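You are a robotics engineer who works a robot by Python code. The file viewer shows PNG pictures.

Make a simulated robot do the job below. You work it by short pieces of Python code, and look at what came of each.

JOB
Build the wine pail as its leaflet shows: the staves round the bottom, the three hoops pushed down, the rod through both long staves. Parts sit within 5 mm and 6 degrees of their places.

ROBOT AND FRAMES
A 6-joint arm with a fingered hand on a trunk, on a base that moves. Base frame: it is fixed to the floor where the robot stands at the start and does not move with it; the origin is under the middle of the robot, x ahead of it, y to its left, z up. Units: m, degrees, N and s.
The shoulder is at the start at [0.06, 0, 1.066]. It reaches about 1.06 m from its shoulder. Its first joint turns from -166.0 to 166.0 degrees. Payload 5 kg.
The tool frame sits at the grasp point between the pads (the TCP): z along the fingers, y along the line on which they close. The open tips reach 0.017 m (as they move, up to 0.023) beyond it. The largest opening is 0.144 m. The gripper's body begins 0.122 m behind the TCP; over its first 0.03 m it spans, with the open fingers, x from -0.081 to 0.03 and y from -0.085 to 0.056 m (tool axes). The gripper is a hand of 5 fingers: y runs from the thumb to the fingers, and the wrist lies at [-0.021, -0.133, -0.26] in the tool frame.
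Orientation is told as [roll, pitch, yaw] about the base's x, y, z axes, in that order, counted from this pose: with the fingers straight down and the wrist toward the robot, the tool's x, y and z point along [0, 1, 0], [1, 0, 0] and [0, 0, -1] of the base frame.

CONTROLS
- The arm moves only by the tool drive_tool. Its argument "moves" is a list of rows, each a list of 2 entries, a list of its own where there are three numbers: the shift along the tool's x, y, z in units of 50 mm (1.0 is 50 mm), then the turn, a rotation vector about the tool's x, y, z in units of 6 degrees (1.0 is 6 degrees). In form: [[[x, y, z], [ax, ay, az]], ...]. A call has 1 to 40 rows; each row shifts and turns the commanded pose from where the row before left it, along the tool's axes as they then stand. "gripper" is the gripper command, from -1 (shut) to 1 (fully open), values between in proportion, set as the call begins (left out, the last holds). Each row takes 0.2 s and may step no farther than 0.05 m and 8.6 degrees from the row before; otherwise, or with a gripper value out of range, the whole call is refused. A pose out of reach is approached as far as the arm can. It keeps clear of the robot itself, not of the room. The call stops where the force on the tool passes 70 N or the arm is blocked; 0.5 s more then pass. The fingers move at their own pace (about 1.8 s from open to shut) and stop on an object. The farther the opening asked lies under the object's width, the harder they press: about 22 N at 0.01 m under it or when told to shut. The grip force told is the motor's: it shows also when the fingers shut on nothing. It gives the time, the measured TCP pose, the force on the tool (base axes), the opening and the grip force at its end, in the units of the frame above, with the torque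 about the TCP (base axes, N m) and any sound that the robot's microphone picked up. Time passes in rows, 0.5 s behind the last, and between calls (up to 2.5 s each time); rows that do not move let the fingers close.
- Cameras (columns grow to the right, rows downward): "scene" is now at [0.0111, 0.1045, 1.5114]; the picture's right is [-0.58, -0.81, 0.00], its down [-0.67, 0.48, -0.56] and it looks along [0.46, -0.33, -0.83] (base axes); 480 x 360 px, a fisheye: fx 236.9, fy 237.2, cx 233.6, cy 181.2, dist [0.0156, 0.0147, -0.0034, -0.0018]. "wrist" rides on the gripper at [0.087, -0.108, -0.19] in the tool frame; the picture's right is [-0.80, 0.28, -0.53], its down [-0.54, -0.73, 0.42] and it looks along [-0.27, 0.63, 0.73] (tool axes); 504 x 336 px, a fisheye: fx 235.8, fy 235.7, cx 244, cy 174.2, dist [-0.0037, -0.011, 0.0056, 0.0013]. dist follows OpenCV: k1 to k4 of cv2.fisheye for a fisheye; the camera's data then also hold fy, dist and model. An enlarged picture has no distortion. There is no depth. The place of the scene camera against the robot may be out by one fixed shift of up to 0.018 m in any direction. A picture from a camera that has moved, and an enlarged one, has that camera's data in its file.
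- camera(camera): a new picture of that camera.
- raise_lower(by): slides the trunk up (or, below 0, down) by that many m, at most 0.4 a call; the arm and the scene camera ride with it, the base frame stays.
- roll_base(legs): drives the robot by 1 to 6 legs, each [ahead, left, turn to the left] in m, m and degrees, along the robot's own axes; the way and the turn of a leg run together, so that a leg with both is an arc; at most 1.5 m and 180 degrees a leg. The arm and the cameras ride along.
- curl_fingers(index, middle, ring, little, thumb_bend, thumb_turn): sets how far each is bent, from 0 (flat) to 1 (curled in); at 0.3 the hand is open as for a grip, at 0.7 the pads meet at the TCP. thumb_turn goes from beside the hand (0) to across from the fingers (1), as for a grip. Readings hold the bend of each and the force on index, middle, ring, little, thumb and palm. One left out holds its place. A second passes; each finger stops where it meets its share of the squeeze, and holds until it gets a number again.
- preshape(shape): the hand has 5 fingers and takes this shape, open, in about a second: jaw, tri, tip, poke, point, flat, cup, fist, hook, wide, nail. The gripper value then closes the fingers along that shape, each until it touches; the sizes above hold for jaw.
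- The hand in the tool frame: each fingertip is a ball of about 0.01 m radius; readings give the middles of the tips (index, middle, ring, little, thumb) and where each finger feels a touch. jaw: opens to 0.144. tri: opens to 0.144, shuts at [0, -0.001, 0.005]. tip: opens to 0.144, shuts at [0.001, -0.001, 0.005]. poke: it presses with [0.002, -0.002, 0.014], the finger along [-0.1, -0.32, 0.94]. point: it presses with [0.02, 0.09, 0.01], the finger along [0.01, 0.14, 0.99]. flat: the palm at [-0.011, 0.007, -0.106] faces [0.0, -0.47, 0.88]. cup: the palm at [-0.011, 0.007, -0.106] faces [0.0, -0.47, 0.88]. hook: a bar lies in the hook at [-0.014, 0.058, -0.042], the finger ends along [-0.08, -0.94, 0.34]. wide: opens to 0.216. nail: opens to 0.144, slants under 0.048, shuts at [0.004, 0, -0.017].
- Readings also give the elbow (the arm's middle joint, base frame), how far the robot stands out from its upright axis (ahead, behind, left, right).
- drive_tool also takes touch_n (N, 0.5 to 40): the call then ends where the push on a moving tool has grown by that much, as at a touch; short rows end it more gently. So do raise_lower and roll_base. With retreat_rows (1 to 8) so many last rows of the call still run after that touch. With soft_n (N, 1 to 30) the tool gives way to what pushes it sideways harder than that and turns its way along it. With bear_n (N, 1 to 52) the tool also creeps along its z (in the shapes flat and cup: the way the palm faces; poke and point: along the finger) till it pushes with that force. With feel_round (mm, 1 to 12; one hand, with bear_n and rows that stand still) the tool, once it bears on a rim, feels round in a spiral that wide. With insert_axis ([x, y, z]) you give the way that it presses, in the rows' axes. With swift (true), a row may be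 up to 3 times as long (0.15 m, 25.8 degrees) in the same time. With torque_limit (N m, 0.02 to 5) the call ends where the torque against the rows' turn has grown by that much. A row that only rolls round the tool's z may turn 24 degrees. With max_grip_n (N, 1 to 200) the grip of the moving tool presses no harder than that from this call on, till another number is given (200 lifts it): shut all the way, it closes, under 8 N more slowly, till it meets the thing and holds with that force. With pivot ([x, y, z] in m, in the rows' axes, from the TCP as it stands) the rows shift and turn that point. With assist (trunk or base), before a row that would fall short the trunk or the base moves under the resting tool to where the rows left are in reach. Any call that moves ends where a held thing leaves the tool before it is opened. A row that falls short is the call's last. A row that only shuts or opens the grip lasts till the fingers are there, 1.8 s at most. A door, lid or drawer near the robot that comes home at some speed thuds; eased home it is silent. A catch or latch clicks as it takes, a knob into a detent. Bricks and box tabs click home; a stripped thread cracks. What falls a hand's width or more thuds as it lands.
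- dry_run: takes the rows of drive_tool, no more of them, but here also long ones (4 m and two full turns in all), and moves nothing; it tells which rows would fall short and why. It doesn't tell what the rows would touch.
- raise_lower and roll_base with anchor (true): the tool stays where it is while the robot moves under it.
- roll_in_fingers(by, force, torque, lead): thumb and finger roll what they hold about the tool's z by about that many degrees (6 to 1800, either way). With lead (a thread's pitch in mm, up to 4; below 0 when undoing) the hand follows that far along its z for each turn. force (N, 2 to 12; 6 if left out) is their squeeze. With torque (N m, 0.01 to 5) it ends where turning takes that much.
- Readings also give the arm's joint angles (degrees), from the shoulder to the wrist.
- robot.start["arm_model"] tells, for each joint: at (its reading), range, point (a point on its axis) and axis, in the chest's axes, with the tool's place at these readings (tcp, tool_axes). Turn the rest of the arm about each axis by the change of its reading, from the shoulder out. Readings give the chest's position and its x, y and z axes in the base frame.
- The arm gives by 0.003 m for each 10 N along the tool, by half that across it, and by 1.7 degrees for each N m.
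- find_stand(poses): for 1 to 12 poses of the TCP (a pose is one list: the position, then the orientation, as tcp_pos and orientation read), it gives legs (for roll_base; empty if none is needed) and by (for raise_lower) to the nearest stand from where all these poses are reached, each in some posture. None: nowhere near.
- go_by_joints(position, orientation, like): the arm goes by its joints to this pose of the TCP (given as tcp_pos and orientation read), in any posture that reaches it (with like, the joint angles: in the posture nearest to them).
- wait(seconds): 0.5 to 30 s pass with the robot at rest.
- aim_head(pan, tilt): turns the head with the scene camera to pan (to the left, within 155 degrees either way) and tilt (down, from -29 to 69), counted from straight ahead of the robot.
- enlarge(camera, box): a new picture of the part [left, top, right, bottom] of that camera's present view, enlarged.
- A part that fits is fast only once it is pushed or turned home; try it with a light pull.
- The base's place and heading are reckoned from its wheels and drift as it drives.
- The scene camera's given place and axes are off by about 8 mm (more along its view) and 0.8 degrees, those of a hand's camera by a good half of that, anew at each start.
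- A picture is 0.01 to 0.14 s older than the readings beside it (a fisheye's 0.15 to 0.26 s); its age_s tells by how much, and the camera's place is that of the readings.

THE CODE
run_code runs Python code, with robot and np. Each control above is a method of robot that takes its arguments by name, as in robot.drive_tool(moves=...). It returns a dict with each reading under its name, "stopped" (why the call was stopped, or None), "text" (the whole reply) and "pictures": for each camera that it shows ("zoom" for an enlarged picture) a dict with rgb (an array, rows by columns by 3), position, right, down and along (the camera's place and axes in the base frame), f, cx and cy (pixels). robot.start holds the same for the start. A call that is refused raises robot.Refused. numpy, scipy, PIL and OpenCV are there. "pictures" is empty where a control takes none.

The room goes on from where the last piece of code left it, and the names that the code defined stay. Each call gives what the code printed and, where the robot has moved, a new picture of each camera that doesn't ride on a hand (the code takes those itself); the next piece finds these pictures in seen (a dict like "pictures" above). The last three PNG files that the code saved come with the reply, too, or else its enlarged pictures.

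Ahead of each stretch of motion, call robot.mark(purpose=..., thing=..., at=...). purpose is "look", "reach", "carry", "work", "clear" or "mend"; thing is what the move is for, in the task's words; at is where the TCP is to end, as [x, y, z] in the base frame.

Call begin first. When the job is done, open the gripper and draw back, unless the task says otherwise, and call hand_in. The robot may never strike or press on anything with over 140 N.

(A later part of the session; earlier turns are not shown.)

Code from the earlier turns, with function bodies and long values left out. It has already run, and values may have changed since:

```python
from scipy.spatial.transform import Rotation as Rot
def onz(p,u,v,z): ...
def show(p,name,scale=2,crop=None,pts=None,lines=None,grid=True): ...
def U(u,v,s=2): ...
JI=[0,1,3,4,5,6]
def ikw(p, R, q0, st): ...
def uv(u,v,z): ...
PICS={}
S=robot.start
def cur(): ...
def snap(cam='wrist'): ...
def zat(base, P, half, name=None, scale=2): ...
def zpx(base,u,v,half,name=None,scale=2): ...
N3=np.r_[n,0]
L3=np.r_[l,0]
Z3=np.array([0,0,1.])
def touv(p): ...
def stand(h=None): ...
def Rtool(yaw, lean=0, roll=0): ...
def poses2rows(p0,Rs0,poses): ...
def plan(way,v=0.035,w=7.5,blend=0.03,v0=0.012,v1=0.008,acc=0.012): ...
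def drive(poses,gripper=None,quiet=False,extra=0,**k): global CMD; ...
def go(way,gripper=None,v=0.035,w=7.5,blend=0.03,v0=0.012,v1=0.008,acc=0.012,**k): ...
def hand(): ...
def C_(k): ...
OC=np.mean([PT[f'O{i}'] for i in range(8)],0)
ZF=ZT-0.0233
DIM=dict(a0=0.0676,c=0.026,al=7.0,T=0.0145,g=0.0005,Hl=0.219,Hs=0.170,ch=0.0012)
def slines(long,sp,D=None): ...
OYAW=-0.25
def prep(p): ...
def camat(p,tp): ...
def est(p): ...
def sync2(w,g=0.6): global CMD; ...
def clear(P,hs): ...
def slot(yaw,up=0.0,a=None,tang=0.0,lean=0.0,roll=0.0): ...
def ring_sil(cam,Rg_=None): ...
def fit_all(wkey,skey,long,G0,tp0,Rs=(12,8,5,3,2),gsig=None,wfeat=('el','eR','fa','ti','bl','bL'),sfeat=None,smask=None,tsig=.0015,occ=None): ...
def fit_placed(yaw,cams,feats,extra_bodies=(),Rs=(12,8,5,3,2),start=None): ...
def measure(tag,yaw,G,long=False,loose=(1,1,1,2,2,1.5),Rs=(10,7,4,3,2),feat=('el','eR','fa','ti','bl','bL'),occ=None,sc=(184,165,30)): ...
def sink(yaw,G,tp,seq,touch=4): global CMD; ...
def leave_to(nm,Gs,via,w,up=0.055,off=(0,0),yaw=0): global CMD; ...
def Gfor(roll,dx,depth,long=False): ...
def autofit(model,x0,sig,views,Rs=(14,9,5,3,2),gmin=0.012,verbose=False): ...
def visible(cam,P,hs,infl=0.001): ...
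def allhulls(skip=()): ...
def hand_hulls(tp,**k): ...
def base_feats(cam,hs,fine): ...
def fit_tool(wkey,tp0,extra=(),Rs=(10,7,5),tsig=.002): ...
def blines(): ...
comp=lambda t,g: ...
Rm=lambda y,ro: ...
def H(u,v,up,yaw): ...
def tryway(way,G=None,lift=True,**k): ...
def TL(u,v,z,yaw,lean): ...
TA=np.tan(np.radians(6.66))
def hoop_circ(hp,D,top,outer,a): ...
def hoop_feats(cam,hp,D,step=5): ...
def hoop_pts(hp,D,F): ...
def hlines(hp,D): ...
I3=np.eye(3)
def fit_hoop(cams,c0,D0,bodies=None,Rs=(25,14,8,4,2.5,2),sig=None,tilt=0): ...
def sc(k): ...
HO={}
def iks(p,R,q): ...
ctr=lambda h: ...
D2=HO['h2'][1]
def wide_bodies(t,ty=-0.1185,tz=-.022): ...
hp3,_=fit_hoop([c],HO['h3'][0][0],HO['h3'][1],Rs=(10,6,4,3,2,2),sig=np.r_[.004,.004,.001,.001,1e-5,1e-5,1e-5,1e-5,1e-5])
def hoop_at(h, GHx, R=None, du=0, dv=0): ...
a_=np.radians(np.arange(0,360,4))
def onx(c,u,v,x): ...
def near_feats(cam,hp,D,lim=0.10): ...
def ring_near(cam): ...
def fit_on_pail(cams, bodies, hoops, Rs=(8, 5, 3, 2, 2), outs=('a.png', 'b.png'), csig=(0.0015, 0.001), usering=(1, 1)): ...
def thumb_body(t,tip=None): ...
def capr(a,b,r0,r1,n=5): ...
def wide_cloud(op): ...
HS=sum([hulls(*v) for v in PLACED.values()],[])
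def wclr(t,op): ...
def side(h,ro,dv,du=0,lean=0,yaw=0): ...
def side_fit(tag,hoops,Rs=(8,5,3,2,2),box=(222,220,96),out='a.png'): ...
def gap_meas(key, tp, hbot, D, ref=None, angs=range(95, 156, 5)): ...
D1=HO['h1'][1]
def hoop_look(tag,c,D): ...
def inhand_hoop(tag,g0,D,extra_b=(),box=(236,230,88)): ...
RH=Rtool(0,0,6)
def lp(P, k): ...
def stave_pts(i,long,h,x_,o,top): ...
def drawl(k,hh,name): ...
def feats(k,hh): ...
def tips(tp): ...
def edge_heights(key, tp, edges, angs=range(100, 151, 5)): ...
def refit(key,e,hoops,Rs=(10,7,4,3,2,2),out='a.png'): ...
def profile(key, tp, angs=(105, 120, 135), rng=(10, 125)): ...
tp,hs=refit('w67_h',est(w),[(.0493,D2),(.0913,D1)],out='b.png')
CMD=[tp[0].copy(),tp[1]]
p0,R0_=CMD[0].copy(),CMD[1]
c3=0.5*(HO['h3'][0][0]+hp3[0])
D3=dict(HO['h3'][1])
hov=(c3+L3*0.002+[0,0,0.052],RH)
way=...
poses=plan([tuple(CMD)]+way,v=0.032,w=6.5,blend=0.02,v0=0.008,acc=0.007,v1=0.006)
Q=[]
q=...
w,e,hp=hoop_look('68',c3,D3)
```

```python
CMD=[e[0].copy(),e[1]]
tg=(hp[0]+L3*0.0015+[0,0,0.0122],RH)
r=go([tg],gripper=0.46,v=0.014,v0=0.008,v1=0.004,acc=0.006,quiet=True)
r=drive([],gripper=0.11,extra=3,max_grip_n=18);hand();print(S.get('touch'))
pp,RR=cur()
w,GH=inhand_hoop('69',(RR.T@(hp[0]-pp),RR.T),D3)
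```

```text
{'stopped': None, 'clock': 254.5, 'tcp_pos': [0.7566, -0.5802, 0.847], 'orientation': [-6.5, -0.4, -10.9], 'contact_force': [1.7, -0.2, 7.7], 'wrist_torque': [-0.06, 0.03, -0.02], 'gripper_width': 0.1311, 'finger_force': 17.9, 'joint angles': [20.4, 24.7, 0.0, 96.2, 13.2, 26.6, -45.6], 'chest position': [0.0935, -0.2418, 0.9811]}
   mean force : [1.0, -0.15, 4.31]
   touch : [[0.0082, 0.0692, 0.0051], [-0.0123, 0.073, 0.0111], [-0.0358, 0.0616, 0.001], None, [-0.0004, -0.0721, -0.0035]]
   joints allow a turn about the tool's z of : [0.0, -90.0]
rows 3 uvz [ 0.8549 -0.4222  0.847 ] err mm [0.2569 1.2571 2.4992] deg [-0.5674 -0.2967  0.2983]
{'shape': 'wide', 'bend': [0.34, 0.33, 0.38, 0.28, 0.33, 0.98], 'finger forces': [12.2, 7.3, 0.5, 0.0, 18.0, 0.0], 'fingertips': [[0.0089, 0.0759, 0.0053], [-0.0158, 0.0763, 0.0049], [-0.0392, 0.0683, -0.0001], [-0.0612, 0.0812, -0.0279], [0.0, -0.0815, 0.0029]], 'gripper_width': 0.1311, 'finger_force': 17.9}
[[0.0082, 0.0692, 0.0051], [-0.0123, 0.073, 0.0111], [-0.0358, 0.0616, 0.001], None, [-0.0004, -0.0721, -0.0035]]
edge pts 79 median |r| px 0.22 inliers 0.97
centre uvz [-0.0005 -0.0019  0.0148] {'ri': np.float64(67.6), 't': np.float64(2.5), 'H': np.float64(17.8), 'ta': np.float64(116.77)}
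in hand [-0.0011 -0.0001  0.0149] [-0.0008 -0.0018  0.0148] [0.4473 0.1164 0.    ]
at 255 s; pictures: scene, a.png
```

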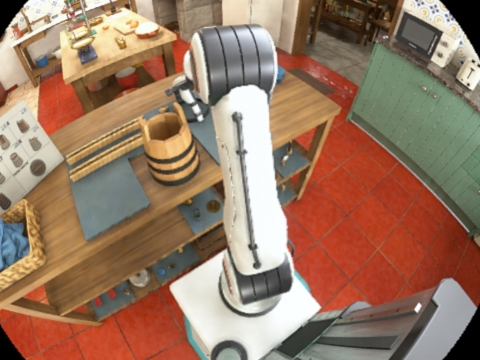

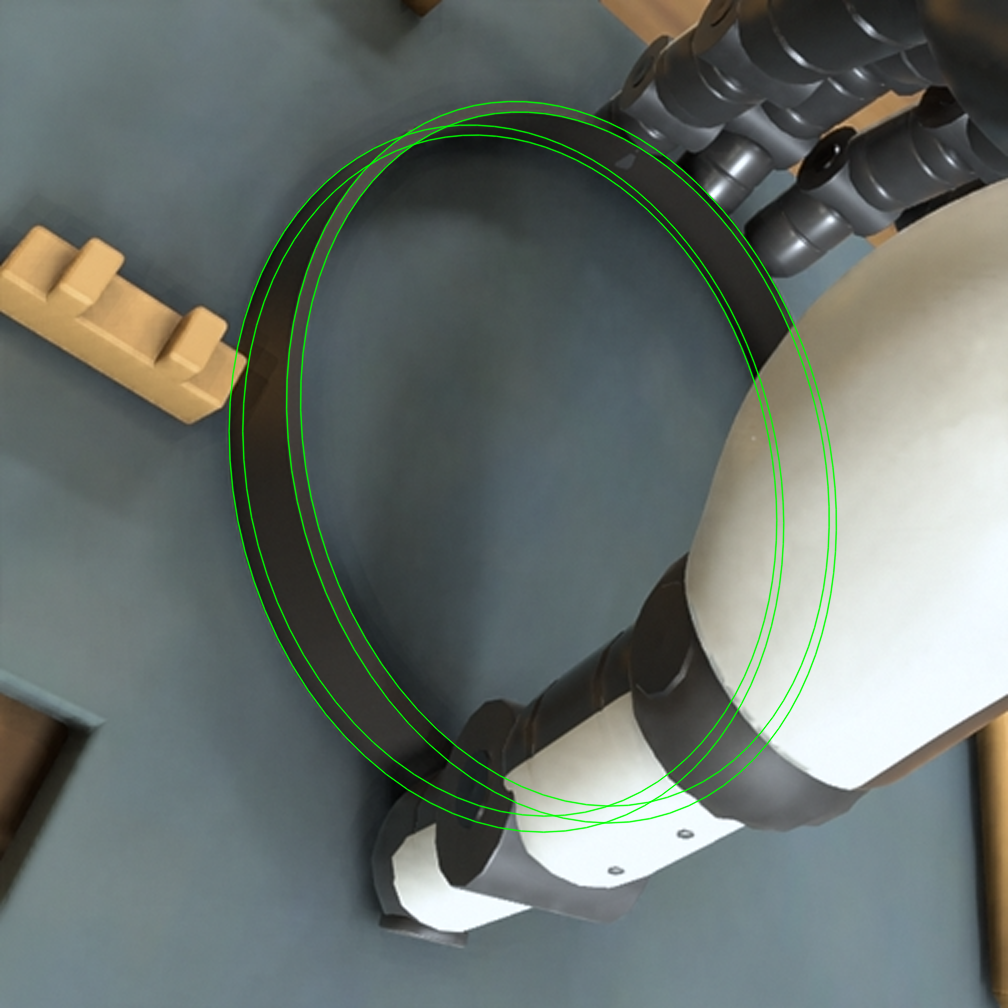

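```python
sync2(w);p0=CMD[0].copy();RG=CMD[1]
end=hoop_at(.224,GH,RH)
way=[(p0-L3*.002+[0,0,.03],RG),(p0+L3*.012-N3*.015+[0,0,.16],RH),(p0+L3*.05-N3*.06+[0,0,.24],RH),(end[0]-L3*.007+N3*.007+[0,0,.018],RH),end]
poses=plan([tuple(CMD)]+way,v=0.028,w=5,blend=0.04,v0=0.004,acc=0.004,v1=0.004)
Pc=np.concatenate([hoop_circ(GH,D3,t,o,a_) for t in(0,1) for o in (0,1)])
cl=[round(float(clear(t[0]+Pc@t[1].T,HS))*1000) for t in poses];cl2=[min(v for k,v in wclr(t,.14).items() if k!='zmin') for t in poses];print(len(poses),cl,cl2)
t_=robot.dry_run(moves=poses2rows(CMD[0],CMD[1],poses))['text'].split('\n')[0][:200];print(t_);assert t_.startswith('every') and min(cl)>9 and min(cl2)>12
robot.mark(purpose='carry',thing='small hoop',at=list(map(float,hoop_at(.135,GH)[0])))
r=drive(poses,extra=1);hand()
w,GH=inhand_hoop('70',GH,D3)
e=est(w);hw=comp(e,GH);print('hoop',touv(hw[0]-ctr(0)),'tilt',np.degrees(touv(hw[1][:,2])))
s_=snap('scene');PICS['s70']=s_;PICS['s70_p']=zat(s_,ctr(.14),60);show(sc('s70_p'),'b.png',lines=hlines(hw,D3)+hlines((ctr(.0915),I3),D1))
PICS['w70_p']=zpx(w,195,235,80)
cs,hs,xx=fit_on_pail([camat(PICS['w70_p'],e)],[thumb_body(e)+[hw[0]+np.concatenate([hoop_circ((np.zeros(3),I3),D3,t,1,np.radians(np.arange(a0_,a0_+16,5))) for t in (0,1)])@hw[1].T for a0_ in range(0,360,15)]],[(.0495,D2),(.0915,D1)],Rs=(8,5,3,2,2),outs=('c.png',))
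```

```text
23 [87, 87, 88, 88, 87, 85, 82, 87, 83, 77, 68, 57, 42, 31, 31, 30, 29, 29, 26, 24, 19, 14, 10] [22, 29, 33, 32, 37, 47, 67, 93, 91, 85, 85, 80, 66, 46, 33, 30, 30, 30, 33, 45, 50, 48, 48]
every row is in reach
{'stopped': None, 'clock': 260.3, 'tcp_pos': [0.596, -0.3659, 1.0643], 'orientation': [-5.8, 0.3, -11.1], 'contact_force': [0.4, -0.5, -1.1], 'wrist_torque': [-0.01, 0.01, 0.0], 'gripper_width': 0.135, 'finger_force': 17.8, 'joint angles': [3.0, -20.4, 0.0, 115.5, -18.4, 56.1, -18.8], 'chest position': [0.0937, -0.2418, 0.9786]}
   touch : [[0.0081, 0.0669, 0.0052], [-0.0146, 0.0667, 0.0057], [-0.0366, 0.0586, 0.0006], None, [0.0007, -0.0735, -0.003]]
   joints allow a turn about the tool's z of : [130.0, -110.0]
rows 24 uvz [ 0.6557 -0.2432  1.0643] err mm [ 1.9555  0.4941 -0.6742] deg [0.2542 0.2557 0.0995]
{'shape': 'wide', 'bend': [0.35, 0.34, 0.39, 0.3, 0.33, 0.98], 'finger forces': [12.8, 6.1, 1.2, 0.0, 19.8, 0.0], 'fingertips': [[0.009, 0.0737, 0.0048], [-0.0168, 0.0739, 0.0049], [-0.0384, 0.0668, -0.0004], [-0.0609, 0.08, -0.0267], [-0.0004, -0.0831, 0.0026]], 'gripper_width': 0.135, 'finger_force': 17.8}
edge pts 81 median |r| px 0.24 inliers 0.98
centre uvz [ 0.0004 -0.003   0.0149] {'ri': np.float64(67.6), 't': np.float64(2.5), 'H': np.float64(17.8), 'ta': np.float64(116.77)}
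in hand [-0.0008 -0.0018  0.0148] [-0.0002 -0.003   0.0149] [-0.7408  1.4432  0.    ]
hoop [-0.0001  0.0015  0.2235] tilt [ 0.4776 -2.3037 57.2475]
edge pts 180 median |r| px 0.02 inliers 0.96
cam shifts [array([ 1.2,  0.1, -0.3])]
hoop: off [-0.2  0.1] top at h 68.6 far side up 0.2 deg, left side up -0.1 deg
hoop: off [-0.1 -0.1] top at h 111.1 far side up 0.1 deg, left side up -0.0 deg
at 260 s; pictures: scene, a.png, b.png, c.png
```

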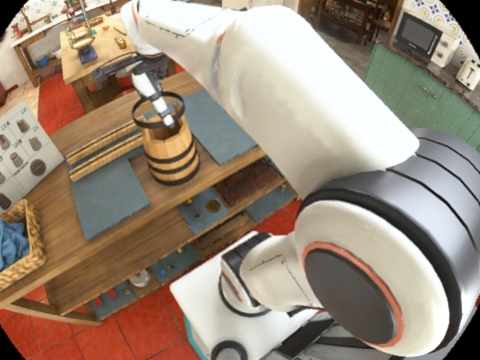

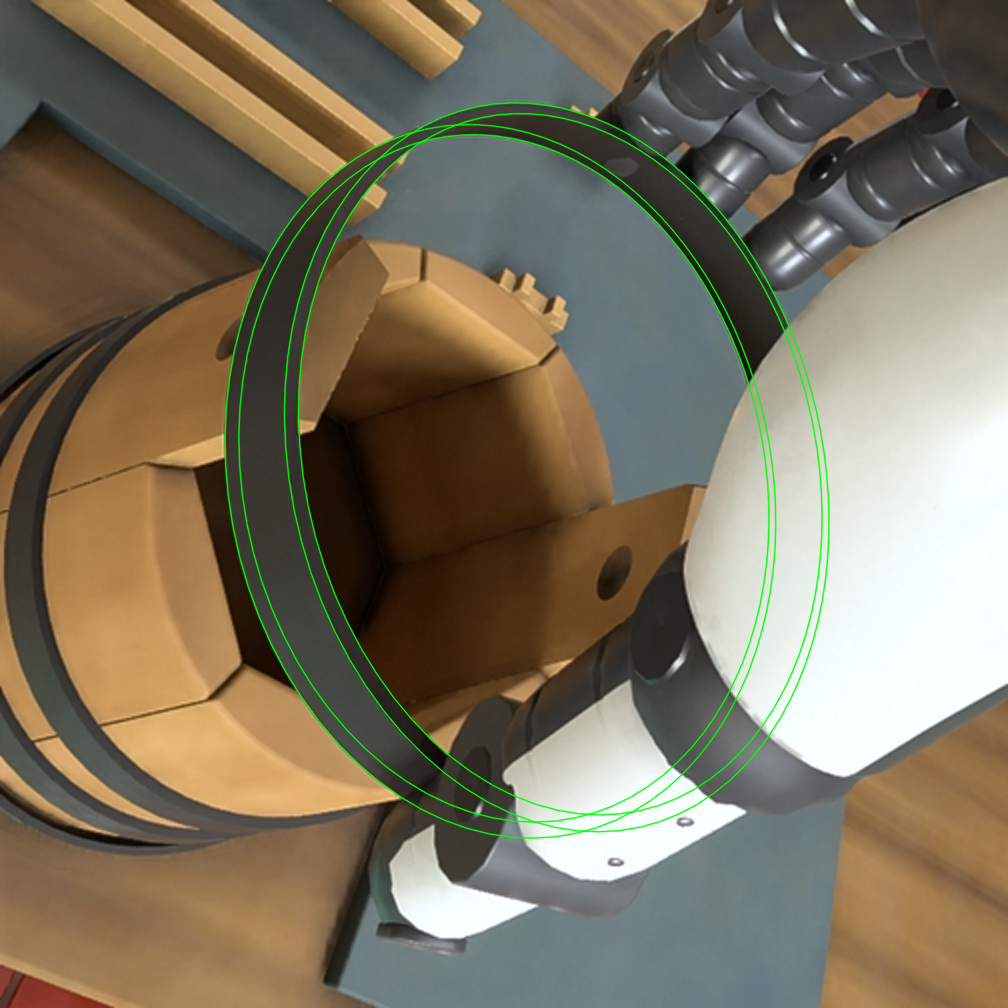

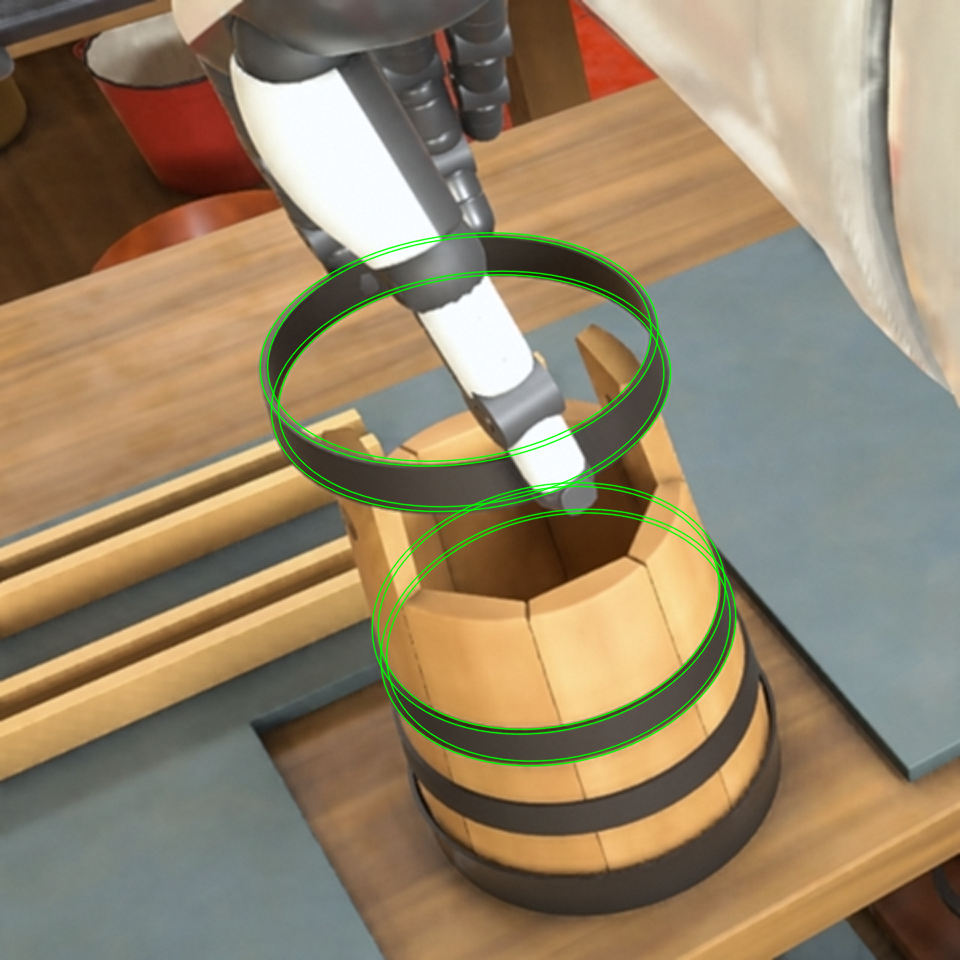

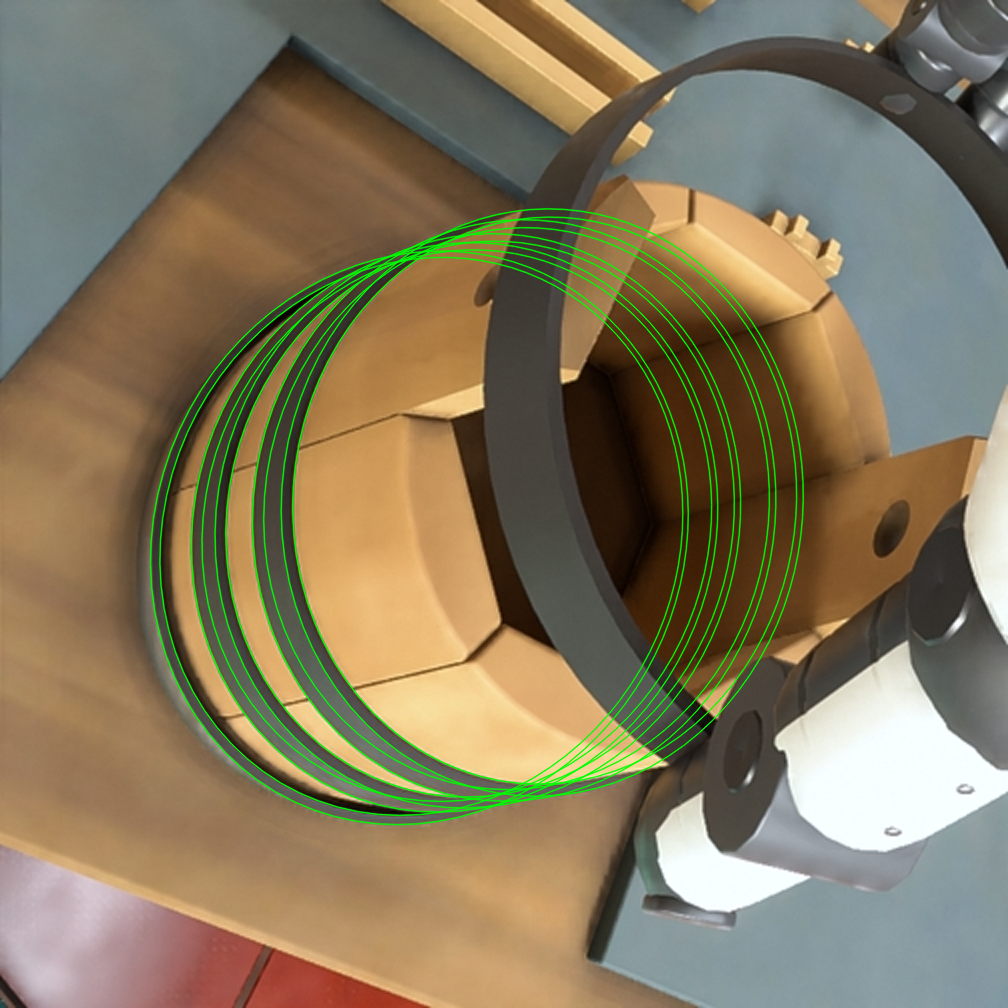

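```python
CMD=[e[0]+xx[:3],e[1]]
Rl=Rot.from_rotvec(0.85*np.cross(hw[1][:,2],Z3)).as_matrix()@e[1]
r=go([hoop_at(.208,GH,Rl),hoop_at(.174,GH,Rl)],v=0.016,blend=0.008,v0=0.007,acc=0.005,v1=0.008,quiet=True)
r=drive([hoop_at(h_,GH,Rl) for h_ in (.169,.164,.159,.154,.149,.145,.141,.138,.135,.132,.129)],touch_n=6);hand()
w,GH2=inhand_hoop('71',GH,D3)
e=est(w);hw=comp(e,GH2);print('hoop',touv(hw[0]-ctr(0)),'tilt',np.degrees(touv(hw[1][:,2])))
s_=snap('scene');PICS['s71']=s_;PICS['s71_p']=zat(s_,ctr(.12),52,'b.png')
```

```text
{'stopped': "stopped in row 10: the force on the tool changed by as much as was asked; the commanded pose now lies on the row's line, as far along as the tool got", 'clock': 264.3, 'tcp_pos': [0.5957, -0.3658, 0.979], 'orientation': [-7.7, 0.3, -11.2], 'contact_force': [-0.8, 1.2, -0.3], 'wrist_torque': [0.07, 0.07, -0.01], 'gripper_width': 0.1306, 'finger_force': 17.9, 'joint angles': [1.7, -19.2, 0.0, 126.7, -19.1, 41.4, -10.1], 'chest position': [0.0937, -0.2417, 0.9786]}
   touch : [[0.0078, 0.0664, 0.0068], [-0.0154, 0.0661, 0.0063], [-0.0359, 0.0588, 0.0002], None, [0.0007, -0.0728, -0.0033]]
   joints allow a turn about the tool's z of : [220.0, 0.0]
   stopped in row 10 : the force on the tool changed by as much as was asked; the commanded pose now lies on the row's line, as far along as the tool got
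rows 11 uvz [ 0.6554 -0.2431  0.979 ] err mm [0. 0. 0.] deg [0. 0. 0.]
{'shape': 'wide', 'bend': [0.35, 0.35, 0.39, 0.29, 0.19, 0.97], 'finger forces': [12.1, 5.5, 1.0, 0.0, 18.4, 0.0], 'fingertips': [[0.009, 0.0737, 0.0048], [-0.0168, 0.0739, 0.0049], [-0.0397, 0.0658, -0.0002], [-0.0615, 0.082, -0.0275], [0.0006, -0.084, 0.0016]], 'gripper_width': 0.1306, 'finger_force': 17.9}
edge pts 60 median |r| px 0.03 inliers 0.97
centre uvz [ 0.0004 -0.0033  0.0165] {'ri': np.float64(67.6), 't': np.float64(2.5), 'H': np.float64(17.8), 'ta': np.float64(116.77)}
in hand [-0.0002 -0.003   0.0149] [-0.0003 -0.0033  0.0165] [-0.764  -0.2809  0.    ]
hoop [-0.0002  0.0003  0.1366] tilt [-0.3457 -0.0562 57.2947]
at 264 s; pictures: scene, a.png, b.png
```

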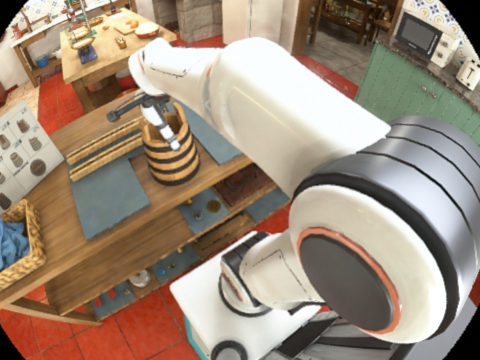

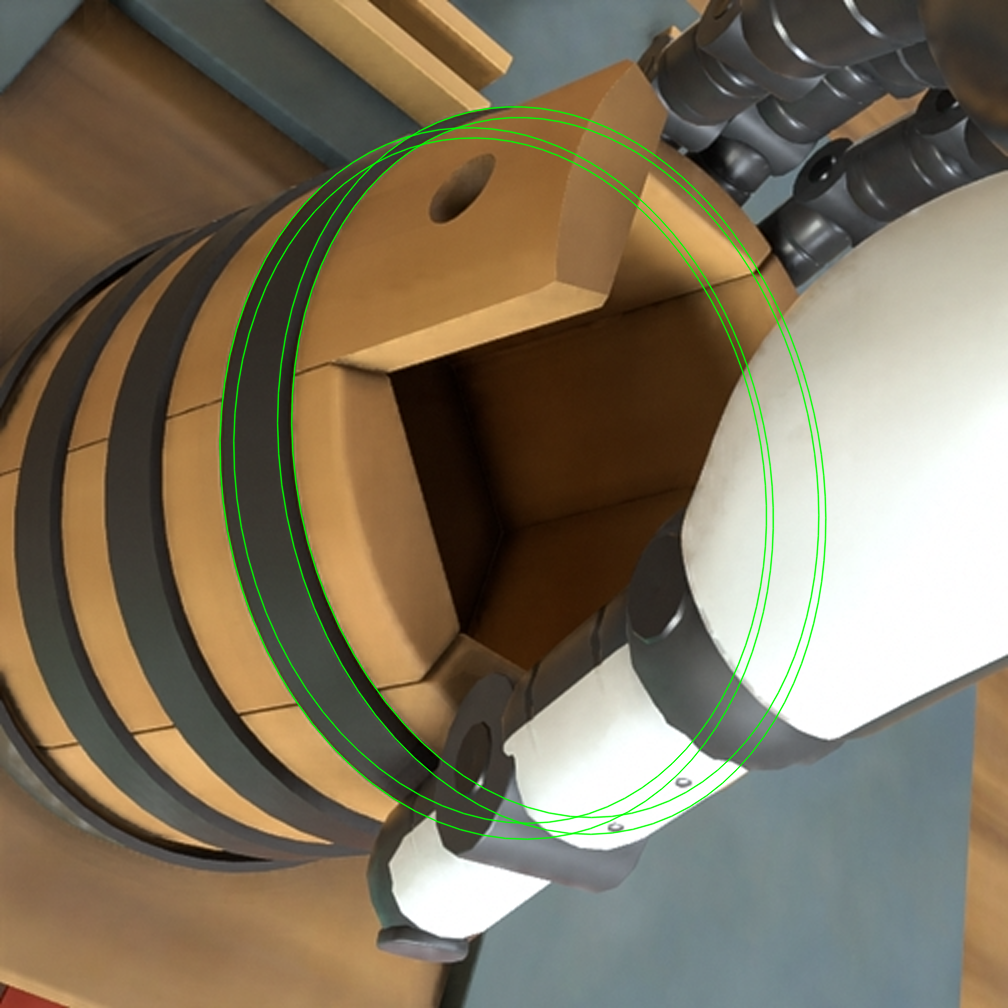

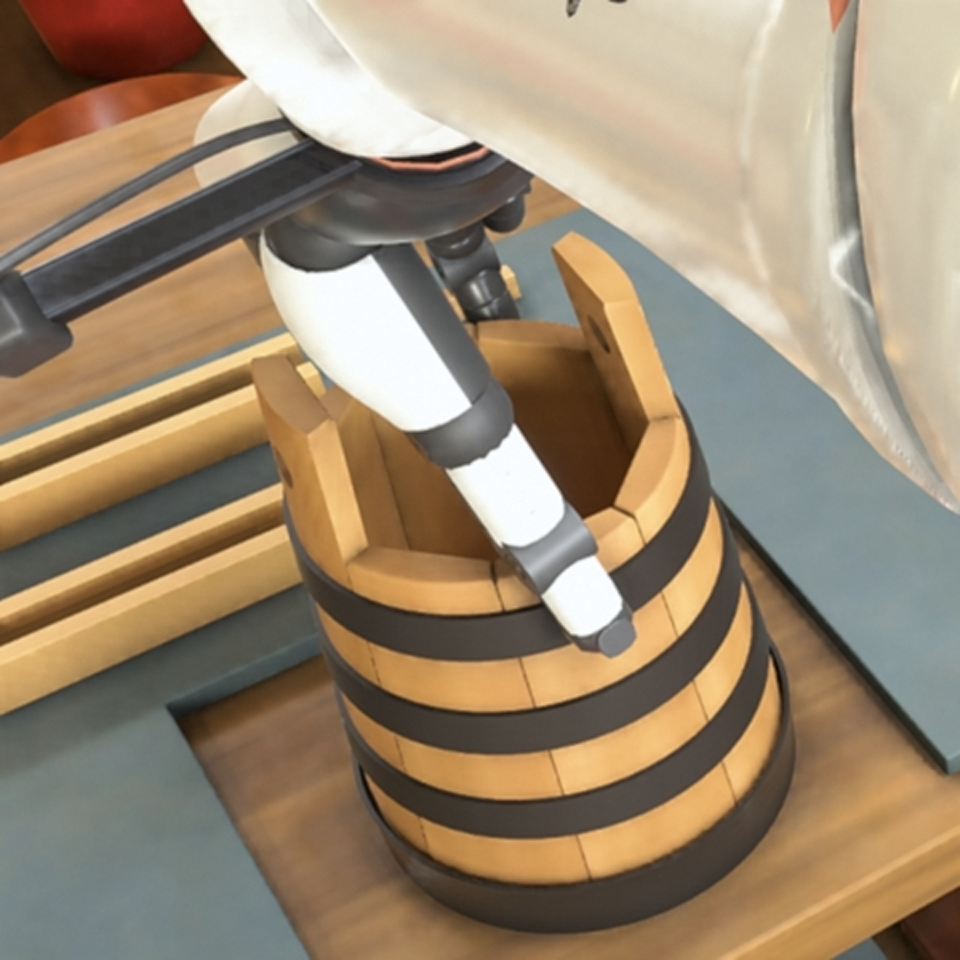

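```python
robot.mark(purpose='work',thing='small hoop',at=list(map(float,CMD[0]-[0,0,.003])))
p0,R0_=CMD[0].copy(),CMD[1]
r=drive([(p0-Z3*0.0015*i,R0_) for i in range(1,9)],touch_n=16);hand()
w=snap();PICS['w72']=w;s_=snap('scene');PICS['s72']=s_;PICS['s72_p']=zat(s_,ctr(.10),48);PICS['w72_h']=zpx(w,205,240,84);e=est(w)
cs,hs,xx=fit_on_pail([camat(PICS['w72_h'],e),sc('s72_p')],[thumb_body(e)]*2,[(.0497,D2),(.0925,D1),(.135,D3)],Rs=(8,5,3,2,2))
```

```text
{'stopped': "stopped in row 8: the force on the tool changed by as much as was asked; the commanded pose now lies on the row's line, as far along as the tool got", 'clock': 266.6, 'tcp_pos': [0.5943, -0.3676, 0.9778], 'orientation': [-7.7, 0.3, -11.2], 'contact_force': [0.3, 1.6, 2.0], 'wrist_torque': [0.03, 0.08, -0.03], 'gripper_width': 0.1331, 'finger_force': 17.8, 'joint angles': [1.8, -19.2, 0.0, 126.8, -19.2, 41.4, -10.1], 'chest position': [0.0937, -0.2417, 0.9784]}
   touch : [[0.0078, 0.0675, 0.0048], [-0.015, 0.067, 0.0057], [-0.0364, 0.0586, 0.0009], None, [0.0002, -0.0732, -0.0031]]
   joints allow a turn about the tool's z of : [220.0, 0.0]
   stopped in row 8 : the force on the tool changed by as much as was asked; the commanded pose now lies on the row's line, as far along as the tool got
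rows 8 uvz [ 0.6544 -0.2452  0.9778] err mm [0. 0. 0.] deg [0. 0. 0.]
{'shape': 'wide', 'bend': [0.35, 0.34, 0.39, 0.29, 0.31, 0.97], 'finger forces': [11.9, 5.7, 2.0, 0.0, 20.0, 0.0], 'fingertips': [[0.009, 0.0737, 0.0048], [-0.0168, 0.0739, 0.0049], [-0.0397, 0.0658, -0.0002], [-0.0615, 0.082, -0.0275], [-0.0005, -0.0826, 0.003]], 'gripper_width': 0.1331, 'finger_force': 17.8}
edge pts 602 median |r| px 0.21 inliers 0.98
cam shifts [array([ 0.4,  0.9, -0.8]), array([0.4, 0.1, 0.1])]
hoop: off [-0.2  0.1] top at h 68.2 far side up 0.2 deg, left side up -0.0 deg
hoop: off [-0.1 -0.1] top at h 110.8 far side up 0.3 deg, left side up -0.1 deg
hoop: off [-0.1 -0.1] top at h 153.3 far side up 0.5 deg, left side up 0.1 deg
at 267 s; pictures: scene, a.png, b.png
```

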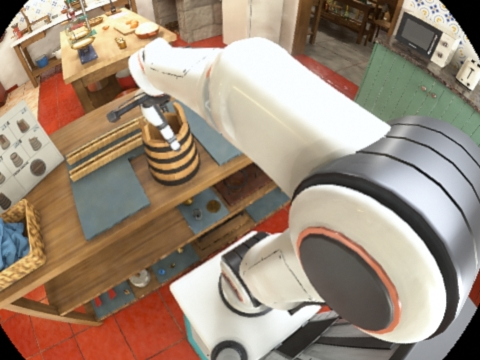

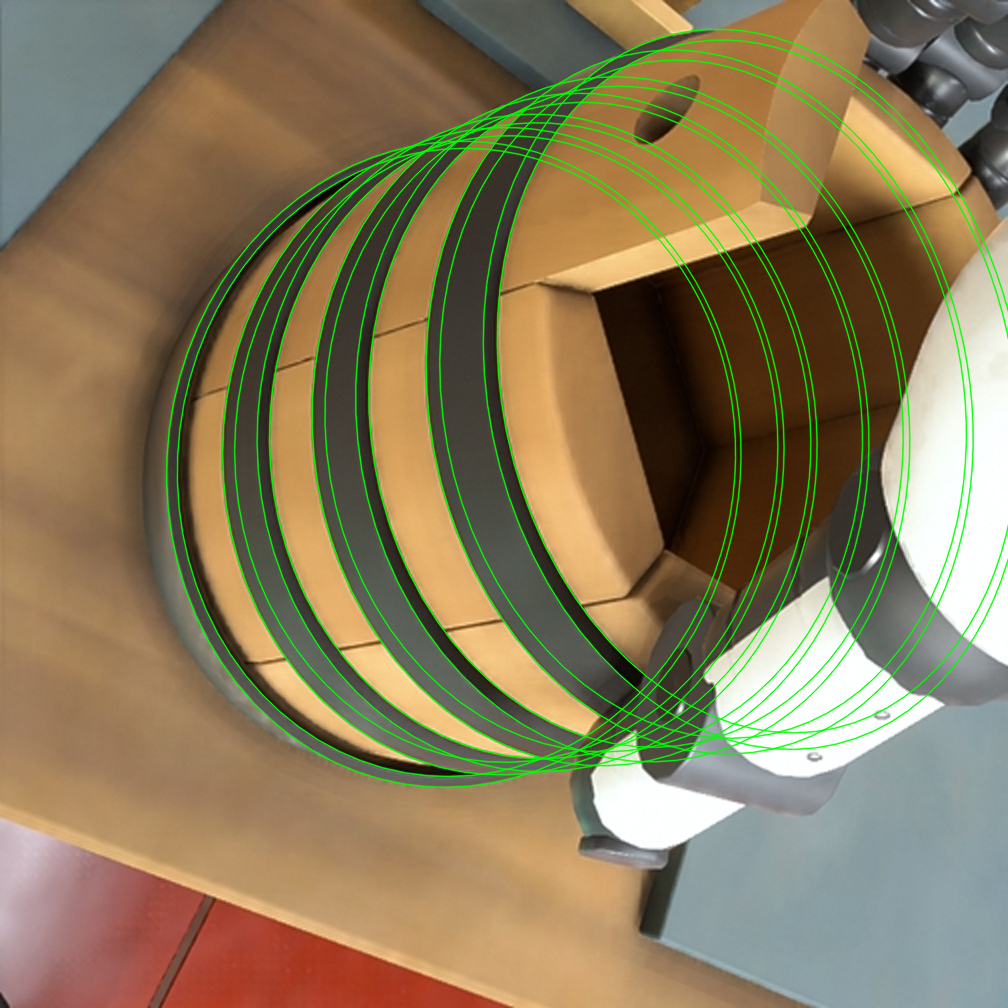

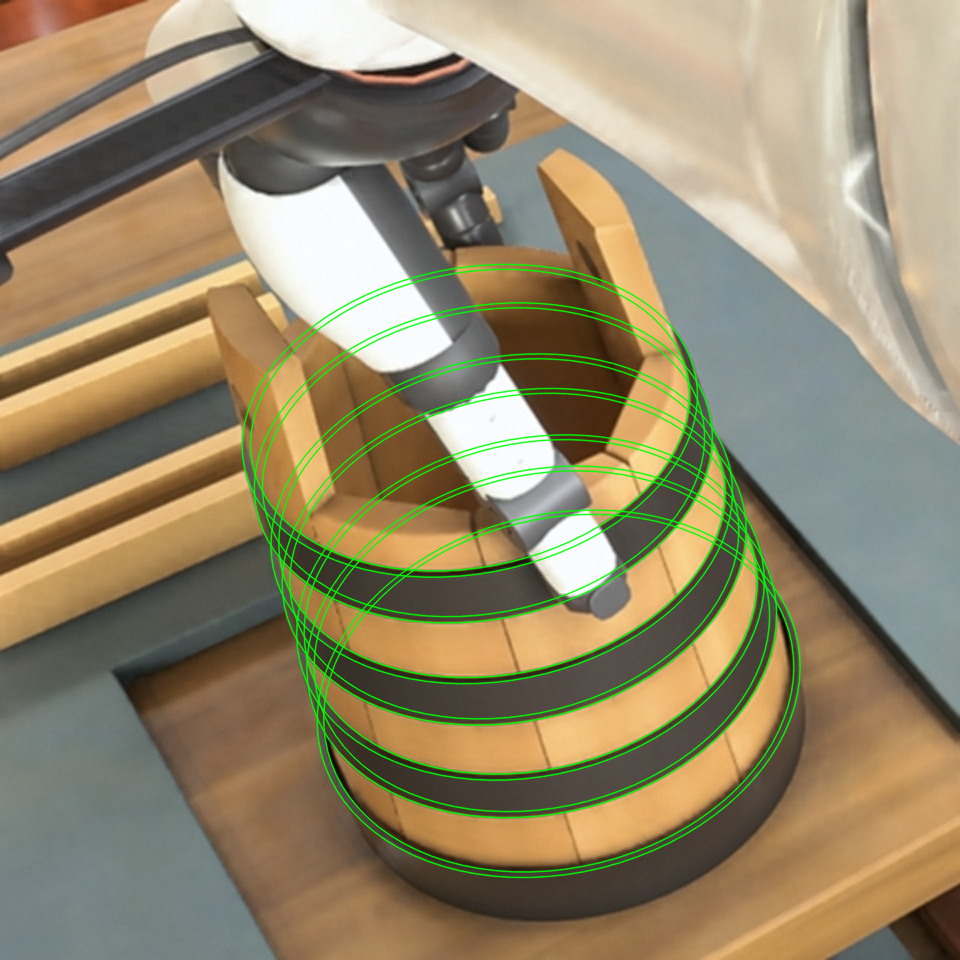

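```python
tp72=(e[0]+xx[:3],e[1]);cw72=cs[0];cs72=cs[1]
PICS['w72_hole']=zat(w,ctr(.19)+L3*.063,22);PICS['s72_holeR']=zat(s_,ctr(.19)-L3*.049,12);PICS['s72_holeL']=zat(s_,ctr(.19)+L3*.063,12)
AX=Rtool(OYAW)[:,0];AU=Rtool(OYAW)[:,1]
def hole_curve(side_,outer,hh,rh,du=0,n=48,dr=0):
    a=np.linspace(0,2*np.pi,n);u_=du+rh*np.cos(a);h_=hh+rh*np.sin(a);ai=DIM['a0']+dr-(h_-DIM['c'])*TA
    v_=np.sqrt((ai+DIM['T'])**2-u_**2) if outer else ai
    return np.r_[OC[:2],ZF]+np.outer(u_,AU)+np.outer(side_*v_,AX)+np.outer(h_,Z3)
def fit_hole(cam,side_,outer,x0,Rs=(20,12,6,3,2),sig=(.002,.002,.002)):
    def model(x_):
        P=hole_curve(side_,outer,*x_,n=49);return [(cam,P[:-1],P[:-1]+(P[1:]-P[:-1])*.1,np.ones(48,bool))]
    x_,_=autofit(model,np.array(x0),np.array(sig),[prep(cam)],Rs,gmin=.01,verbose=True);print((x_*1000).round(2));return x_
cam=camat(PICS['w72_hole'],tp72);h1=fit_hole(cam,1,True,[.190,.007,0]);show(cam,'a.png',lines=[hole_curve(1,True,*h1)])
cam=dict(sc('s72_holeR'));cam['position']=cs72['position'];h2_=fit_hole(cam,-1,False,[.190,.007,0]);show(cam,'b.png',lines=[hole_curve(-1,False,*h2_)]+slines(True,slot(90)))
e70=est(PICS['w70']);cam=camat(PICS['w70_h'],(e70[0]+N3*.0012+L3*.0001-Z3*.0003,e70[1]));h3_=fit_hole(cam,-1,False,[.190,.007,0],Rs=(8,5,3,2));show(cam,'c.png',lines=[hole_curve(-1,False,*h3_)]+slines(True,slot(90))+slines(True,slot(-90)))
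```

```text
edge pts 48 median |r| px 0.51 inliers 0.88
[188.9   7.   -0.7]
edge pts 48 median |r| px 0.04 inliers 1.00
[188.34   6.83  -0.46]
edge pts 48 median |r| px 0.02 inliers 1.00
[188.43   6.91  -0.18]
at 267 s; pictures: a.png, b.png, c.png
```

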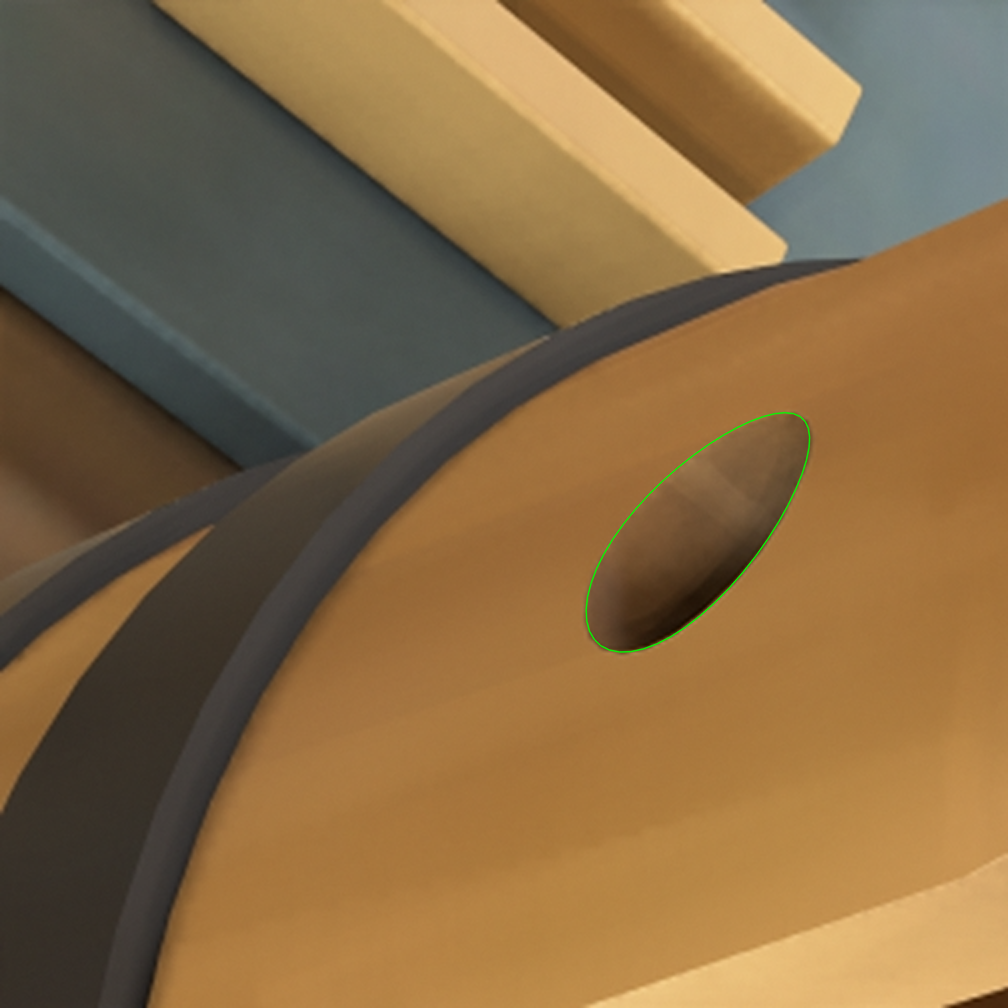

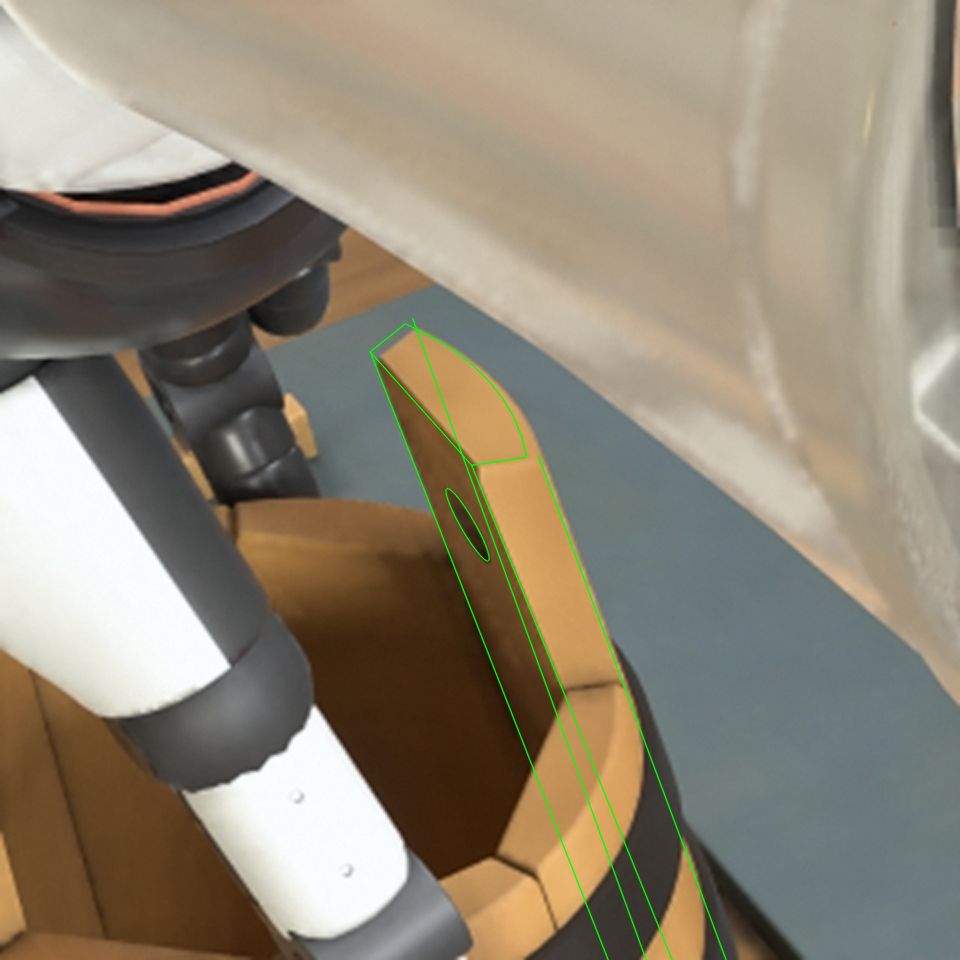

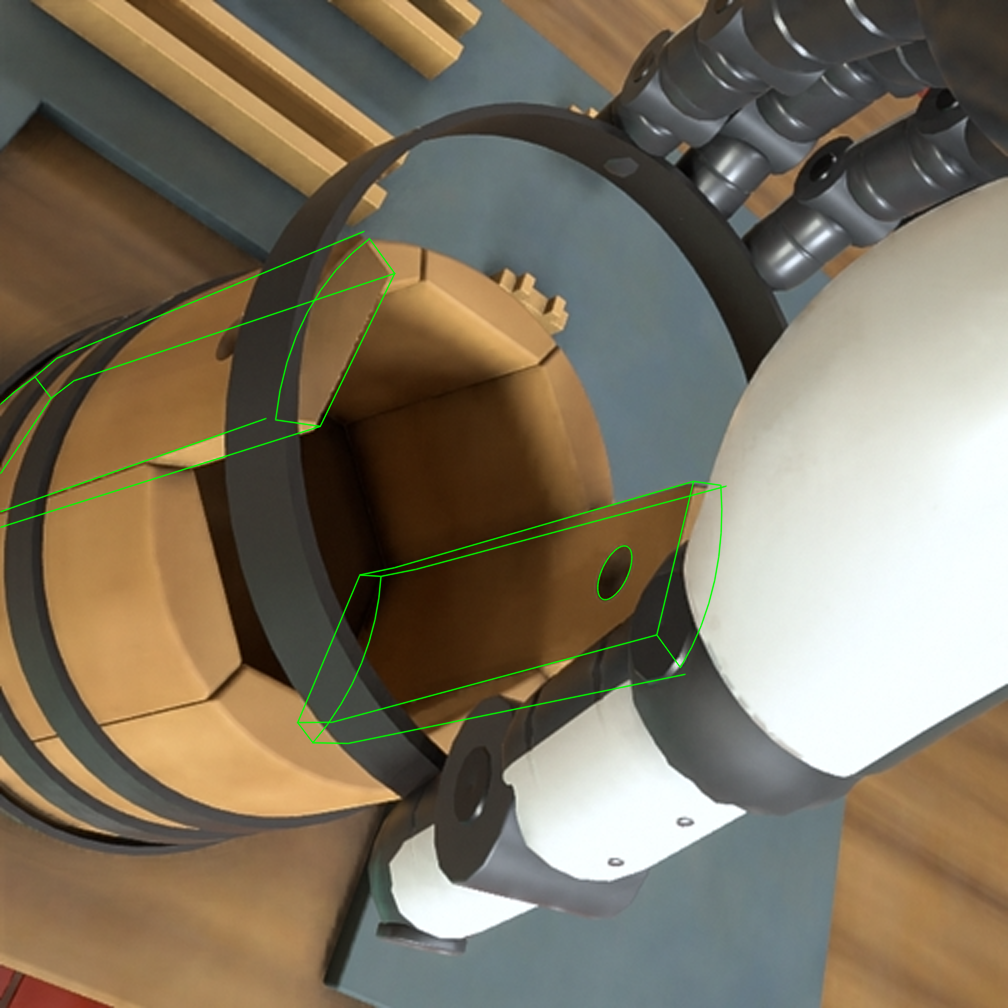

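```python
def rod_frame(A,B):
    d=(B-A)/np.linalg.norm(B-A);s_=np.cross(Z3,d);s_/=np.linalg.norm(s_);return d,s_,np.cross(d,s_)
def rod_feats(cam,A,B,r,ch=.002,t0=.04,t1=.96,ends=(1,1),n=20):
    d,_,_=rod_frame(A,B);P=[];T=[]
    v=cam['position']-A;v=v-d*(v@d);Dd=np.linalg.norm(v);v/=Dd;s_=np.cross(d,v);k=r/Dd
    for sg in(1,-1):
        for t in np.linspace(t0,t1,n):
            p=A+(B-A)*t+r*(sg*s_*np.sqrt(1-k*k)+v*k);P.append(p);T.append(p+d*.001)
    for E,sg,use in((A,-1,ends[0]),(B,1,ends[1])):
        if not use:continue
        vis=(cam['position']-E)@(d*sg)>0
        # outline of the end: the end face's rim, on the side away from (seen end) or toward (hidden end) the camera
        for a in np.radians(np.linspace(-40,40,7)):
            f=lambda a_:E+(r-ch)*((-v if vis else v)*np.cos(a_)+s_*np.sin(a_))
            P.append(f(a));T.append(f(a+.02))
    return np.array(P),np.array(T)
def rlines(A,B,r,ch=.002):
    d,s_,u_=rod_frame(A,B);a=np.linspace(0,2*np.pi,25);C=lambda c,rr:c+rr*(np.outer(np.cos(a),s_)+np.outer(np.sin(a),u_))
    return [C(A,r-ch),C(A+d*ch,r),C(B,r-ch),C(B-d*ch,r),np.array([A,B])]
c1_=sc('s30_rod');c2_=camat(PICS['w43_rod'],est(PICS['w43']))
A=onz(c1_,*U(692,583),.8378);B=onz(c1_,*U(333,347),.8378);print(touv(A),touv(B),np.linalg.norm(B-A),touv(onz(c2_,*U(490,833),.8378)))
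def mkr(y):return A+np.r_[y[:2],0],B+np.r_[y[2:4],0],.006+y[4]
def model(y):
    a_,b_,r_=mkr(y);P,T=rod_feats(c1_,a_,b_,r_);return [(c1_,P,T,np.ones(len(P),bool))]
y,_=autofit(model,np.zeros(5),np.array([.003]*4+[.001]),[prep(c1_)],(6,4,3,2),verbose=True)
RA,RB,RR_=mkr(y);print(touv(RA),touv(RB),np.linalg.norm(RB-RA),RR_)
show(c1_,'a.png',lines=rlines(RA,RB,RR_));show(c2_,'b.png',lines=rlines(RA,RB,RR_));show(C_('w6_rod'),'c.png',lines=rlines(RA,RB,RR_))
```

```text
[ 0.7969 -0.5859  0.8378] [ 0.9534 -0.5593  0.8378] 0.15869635283238978 [ 0.7947 -0.5865  0.8378]
edge pts 53 median |r| px 0.02 inliers 1.00
[ 0.7958 -0.5857  0.8378] [ 0.9526 -0.5589  0.8378] 0.159148699027994 0.0058654631363461145
at 267 s; pictures: a.png, b.png, c.png
```

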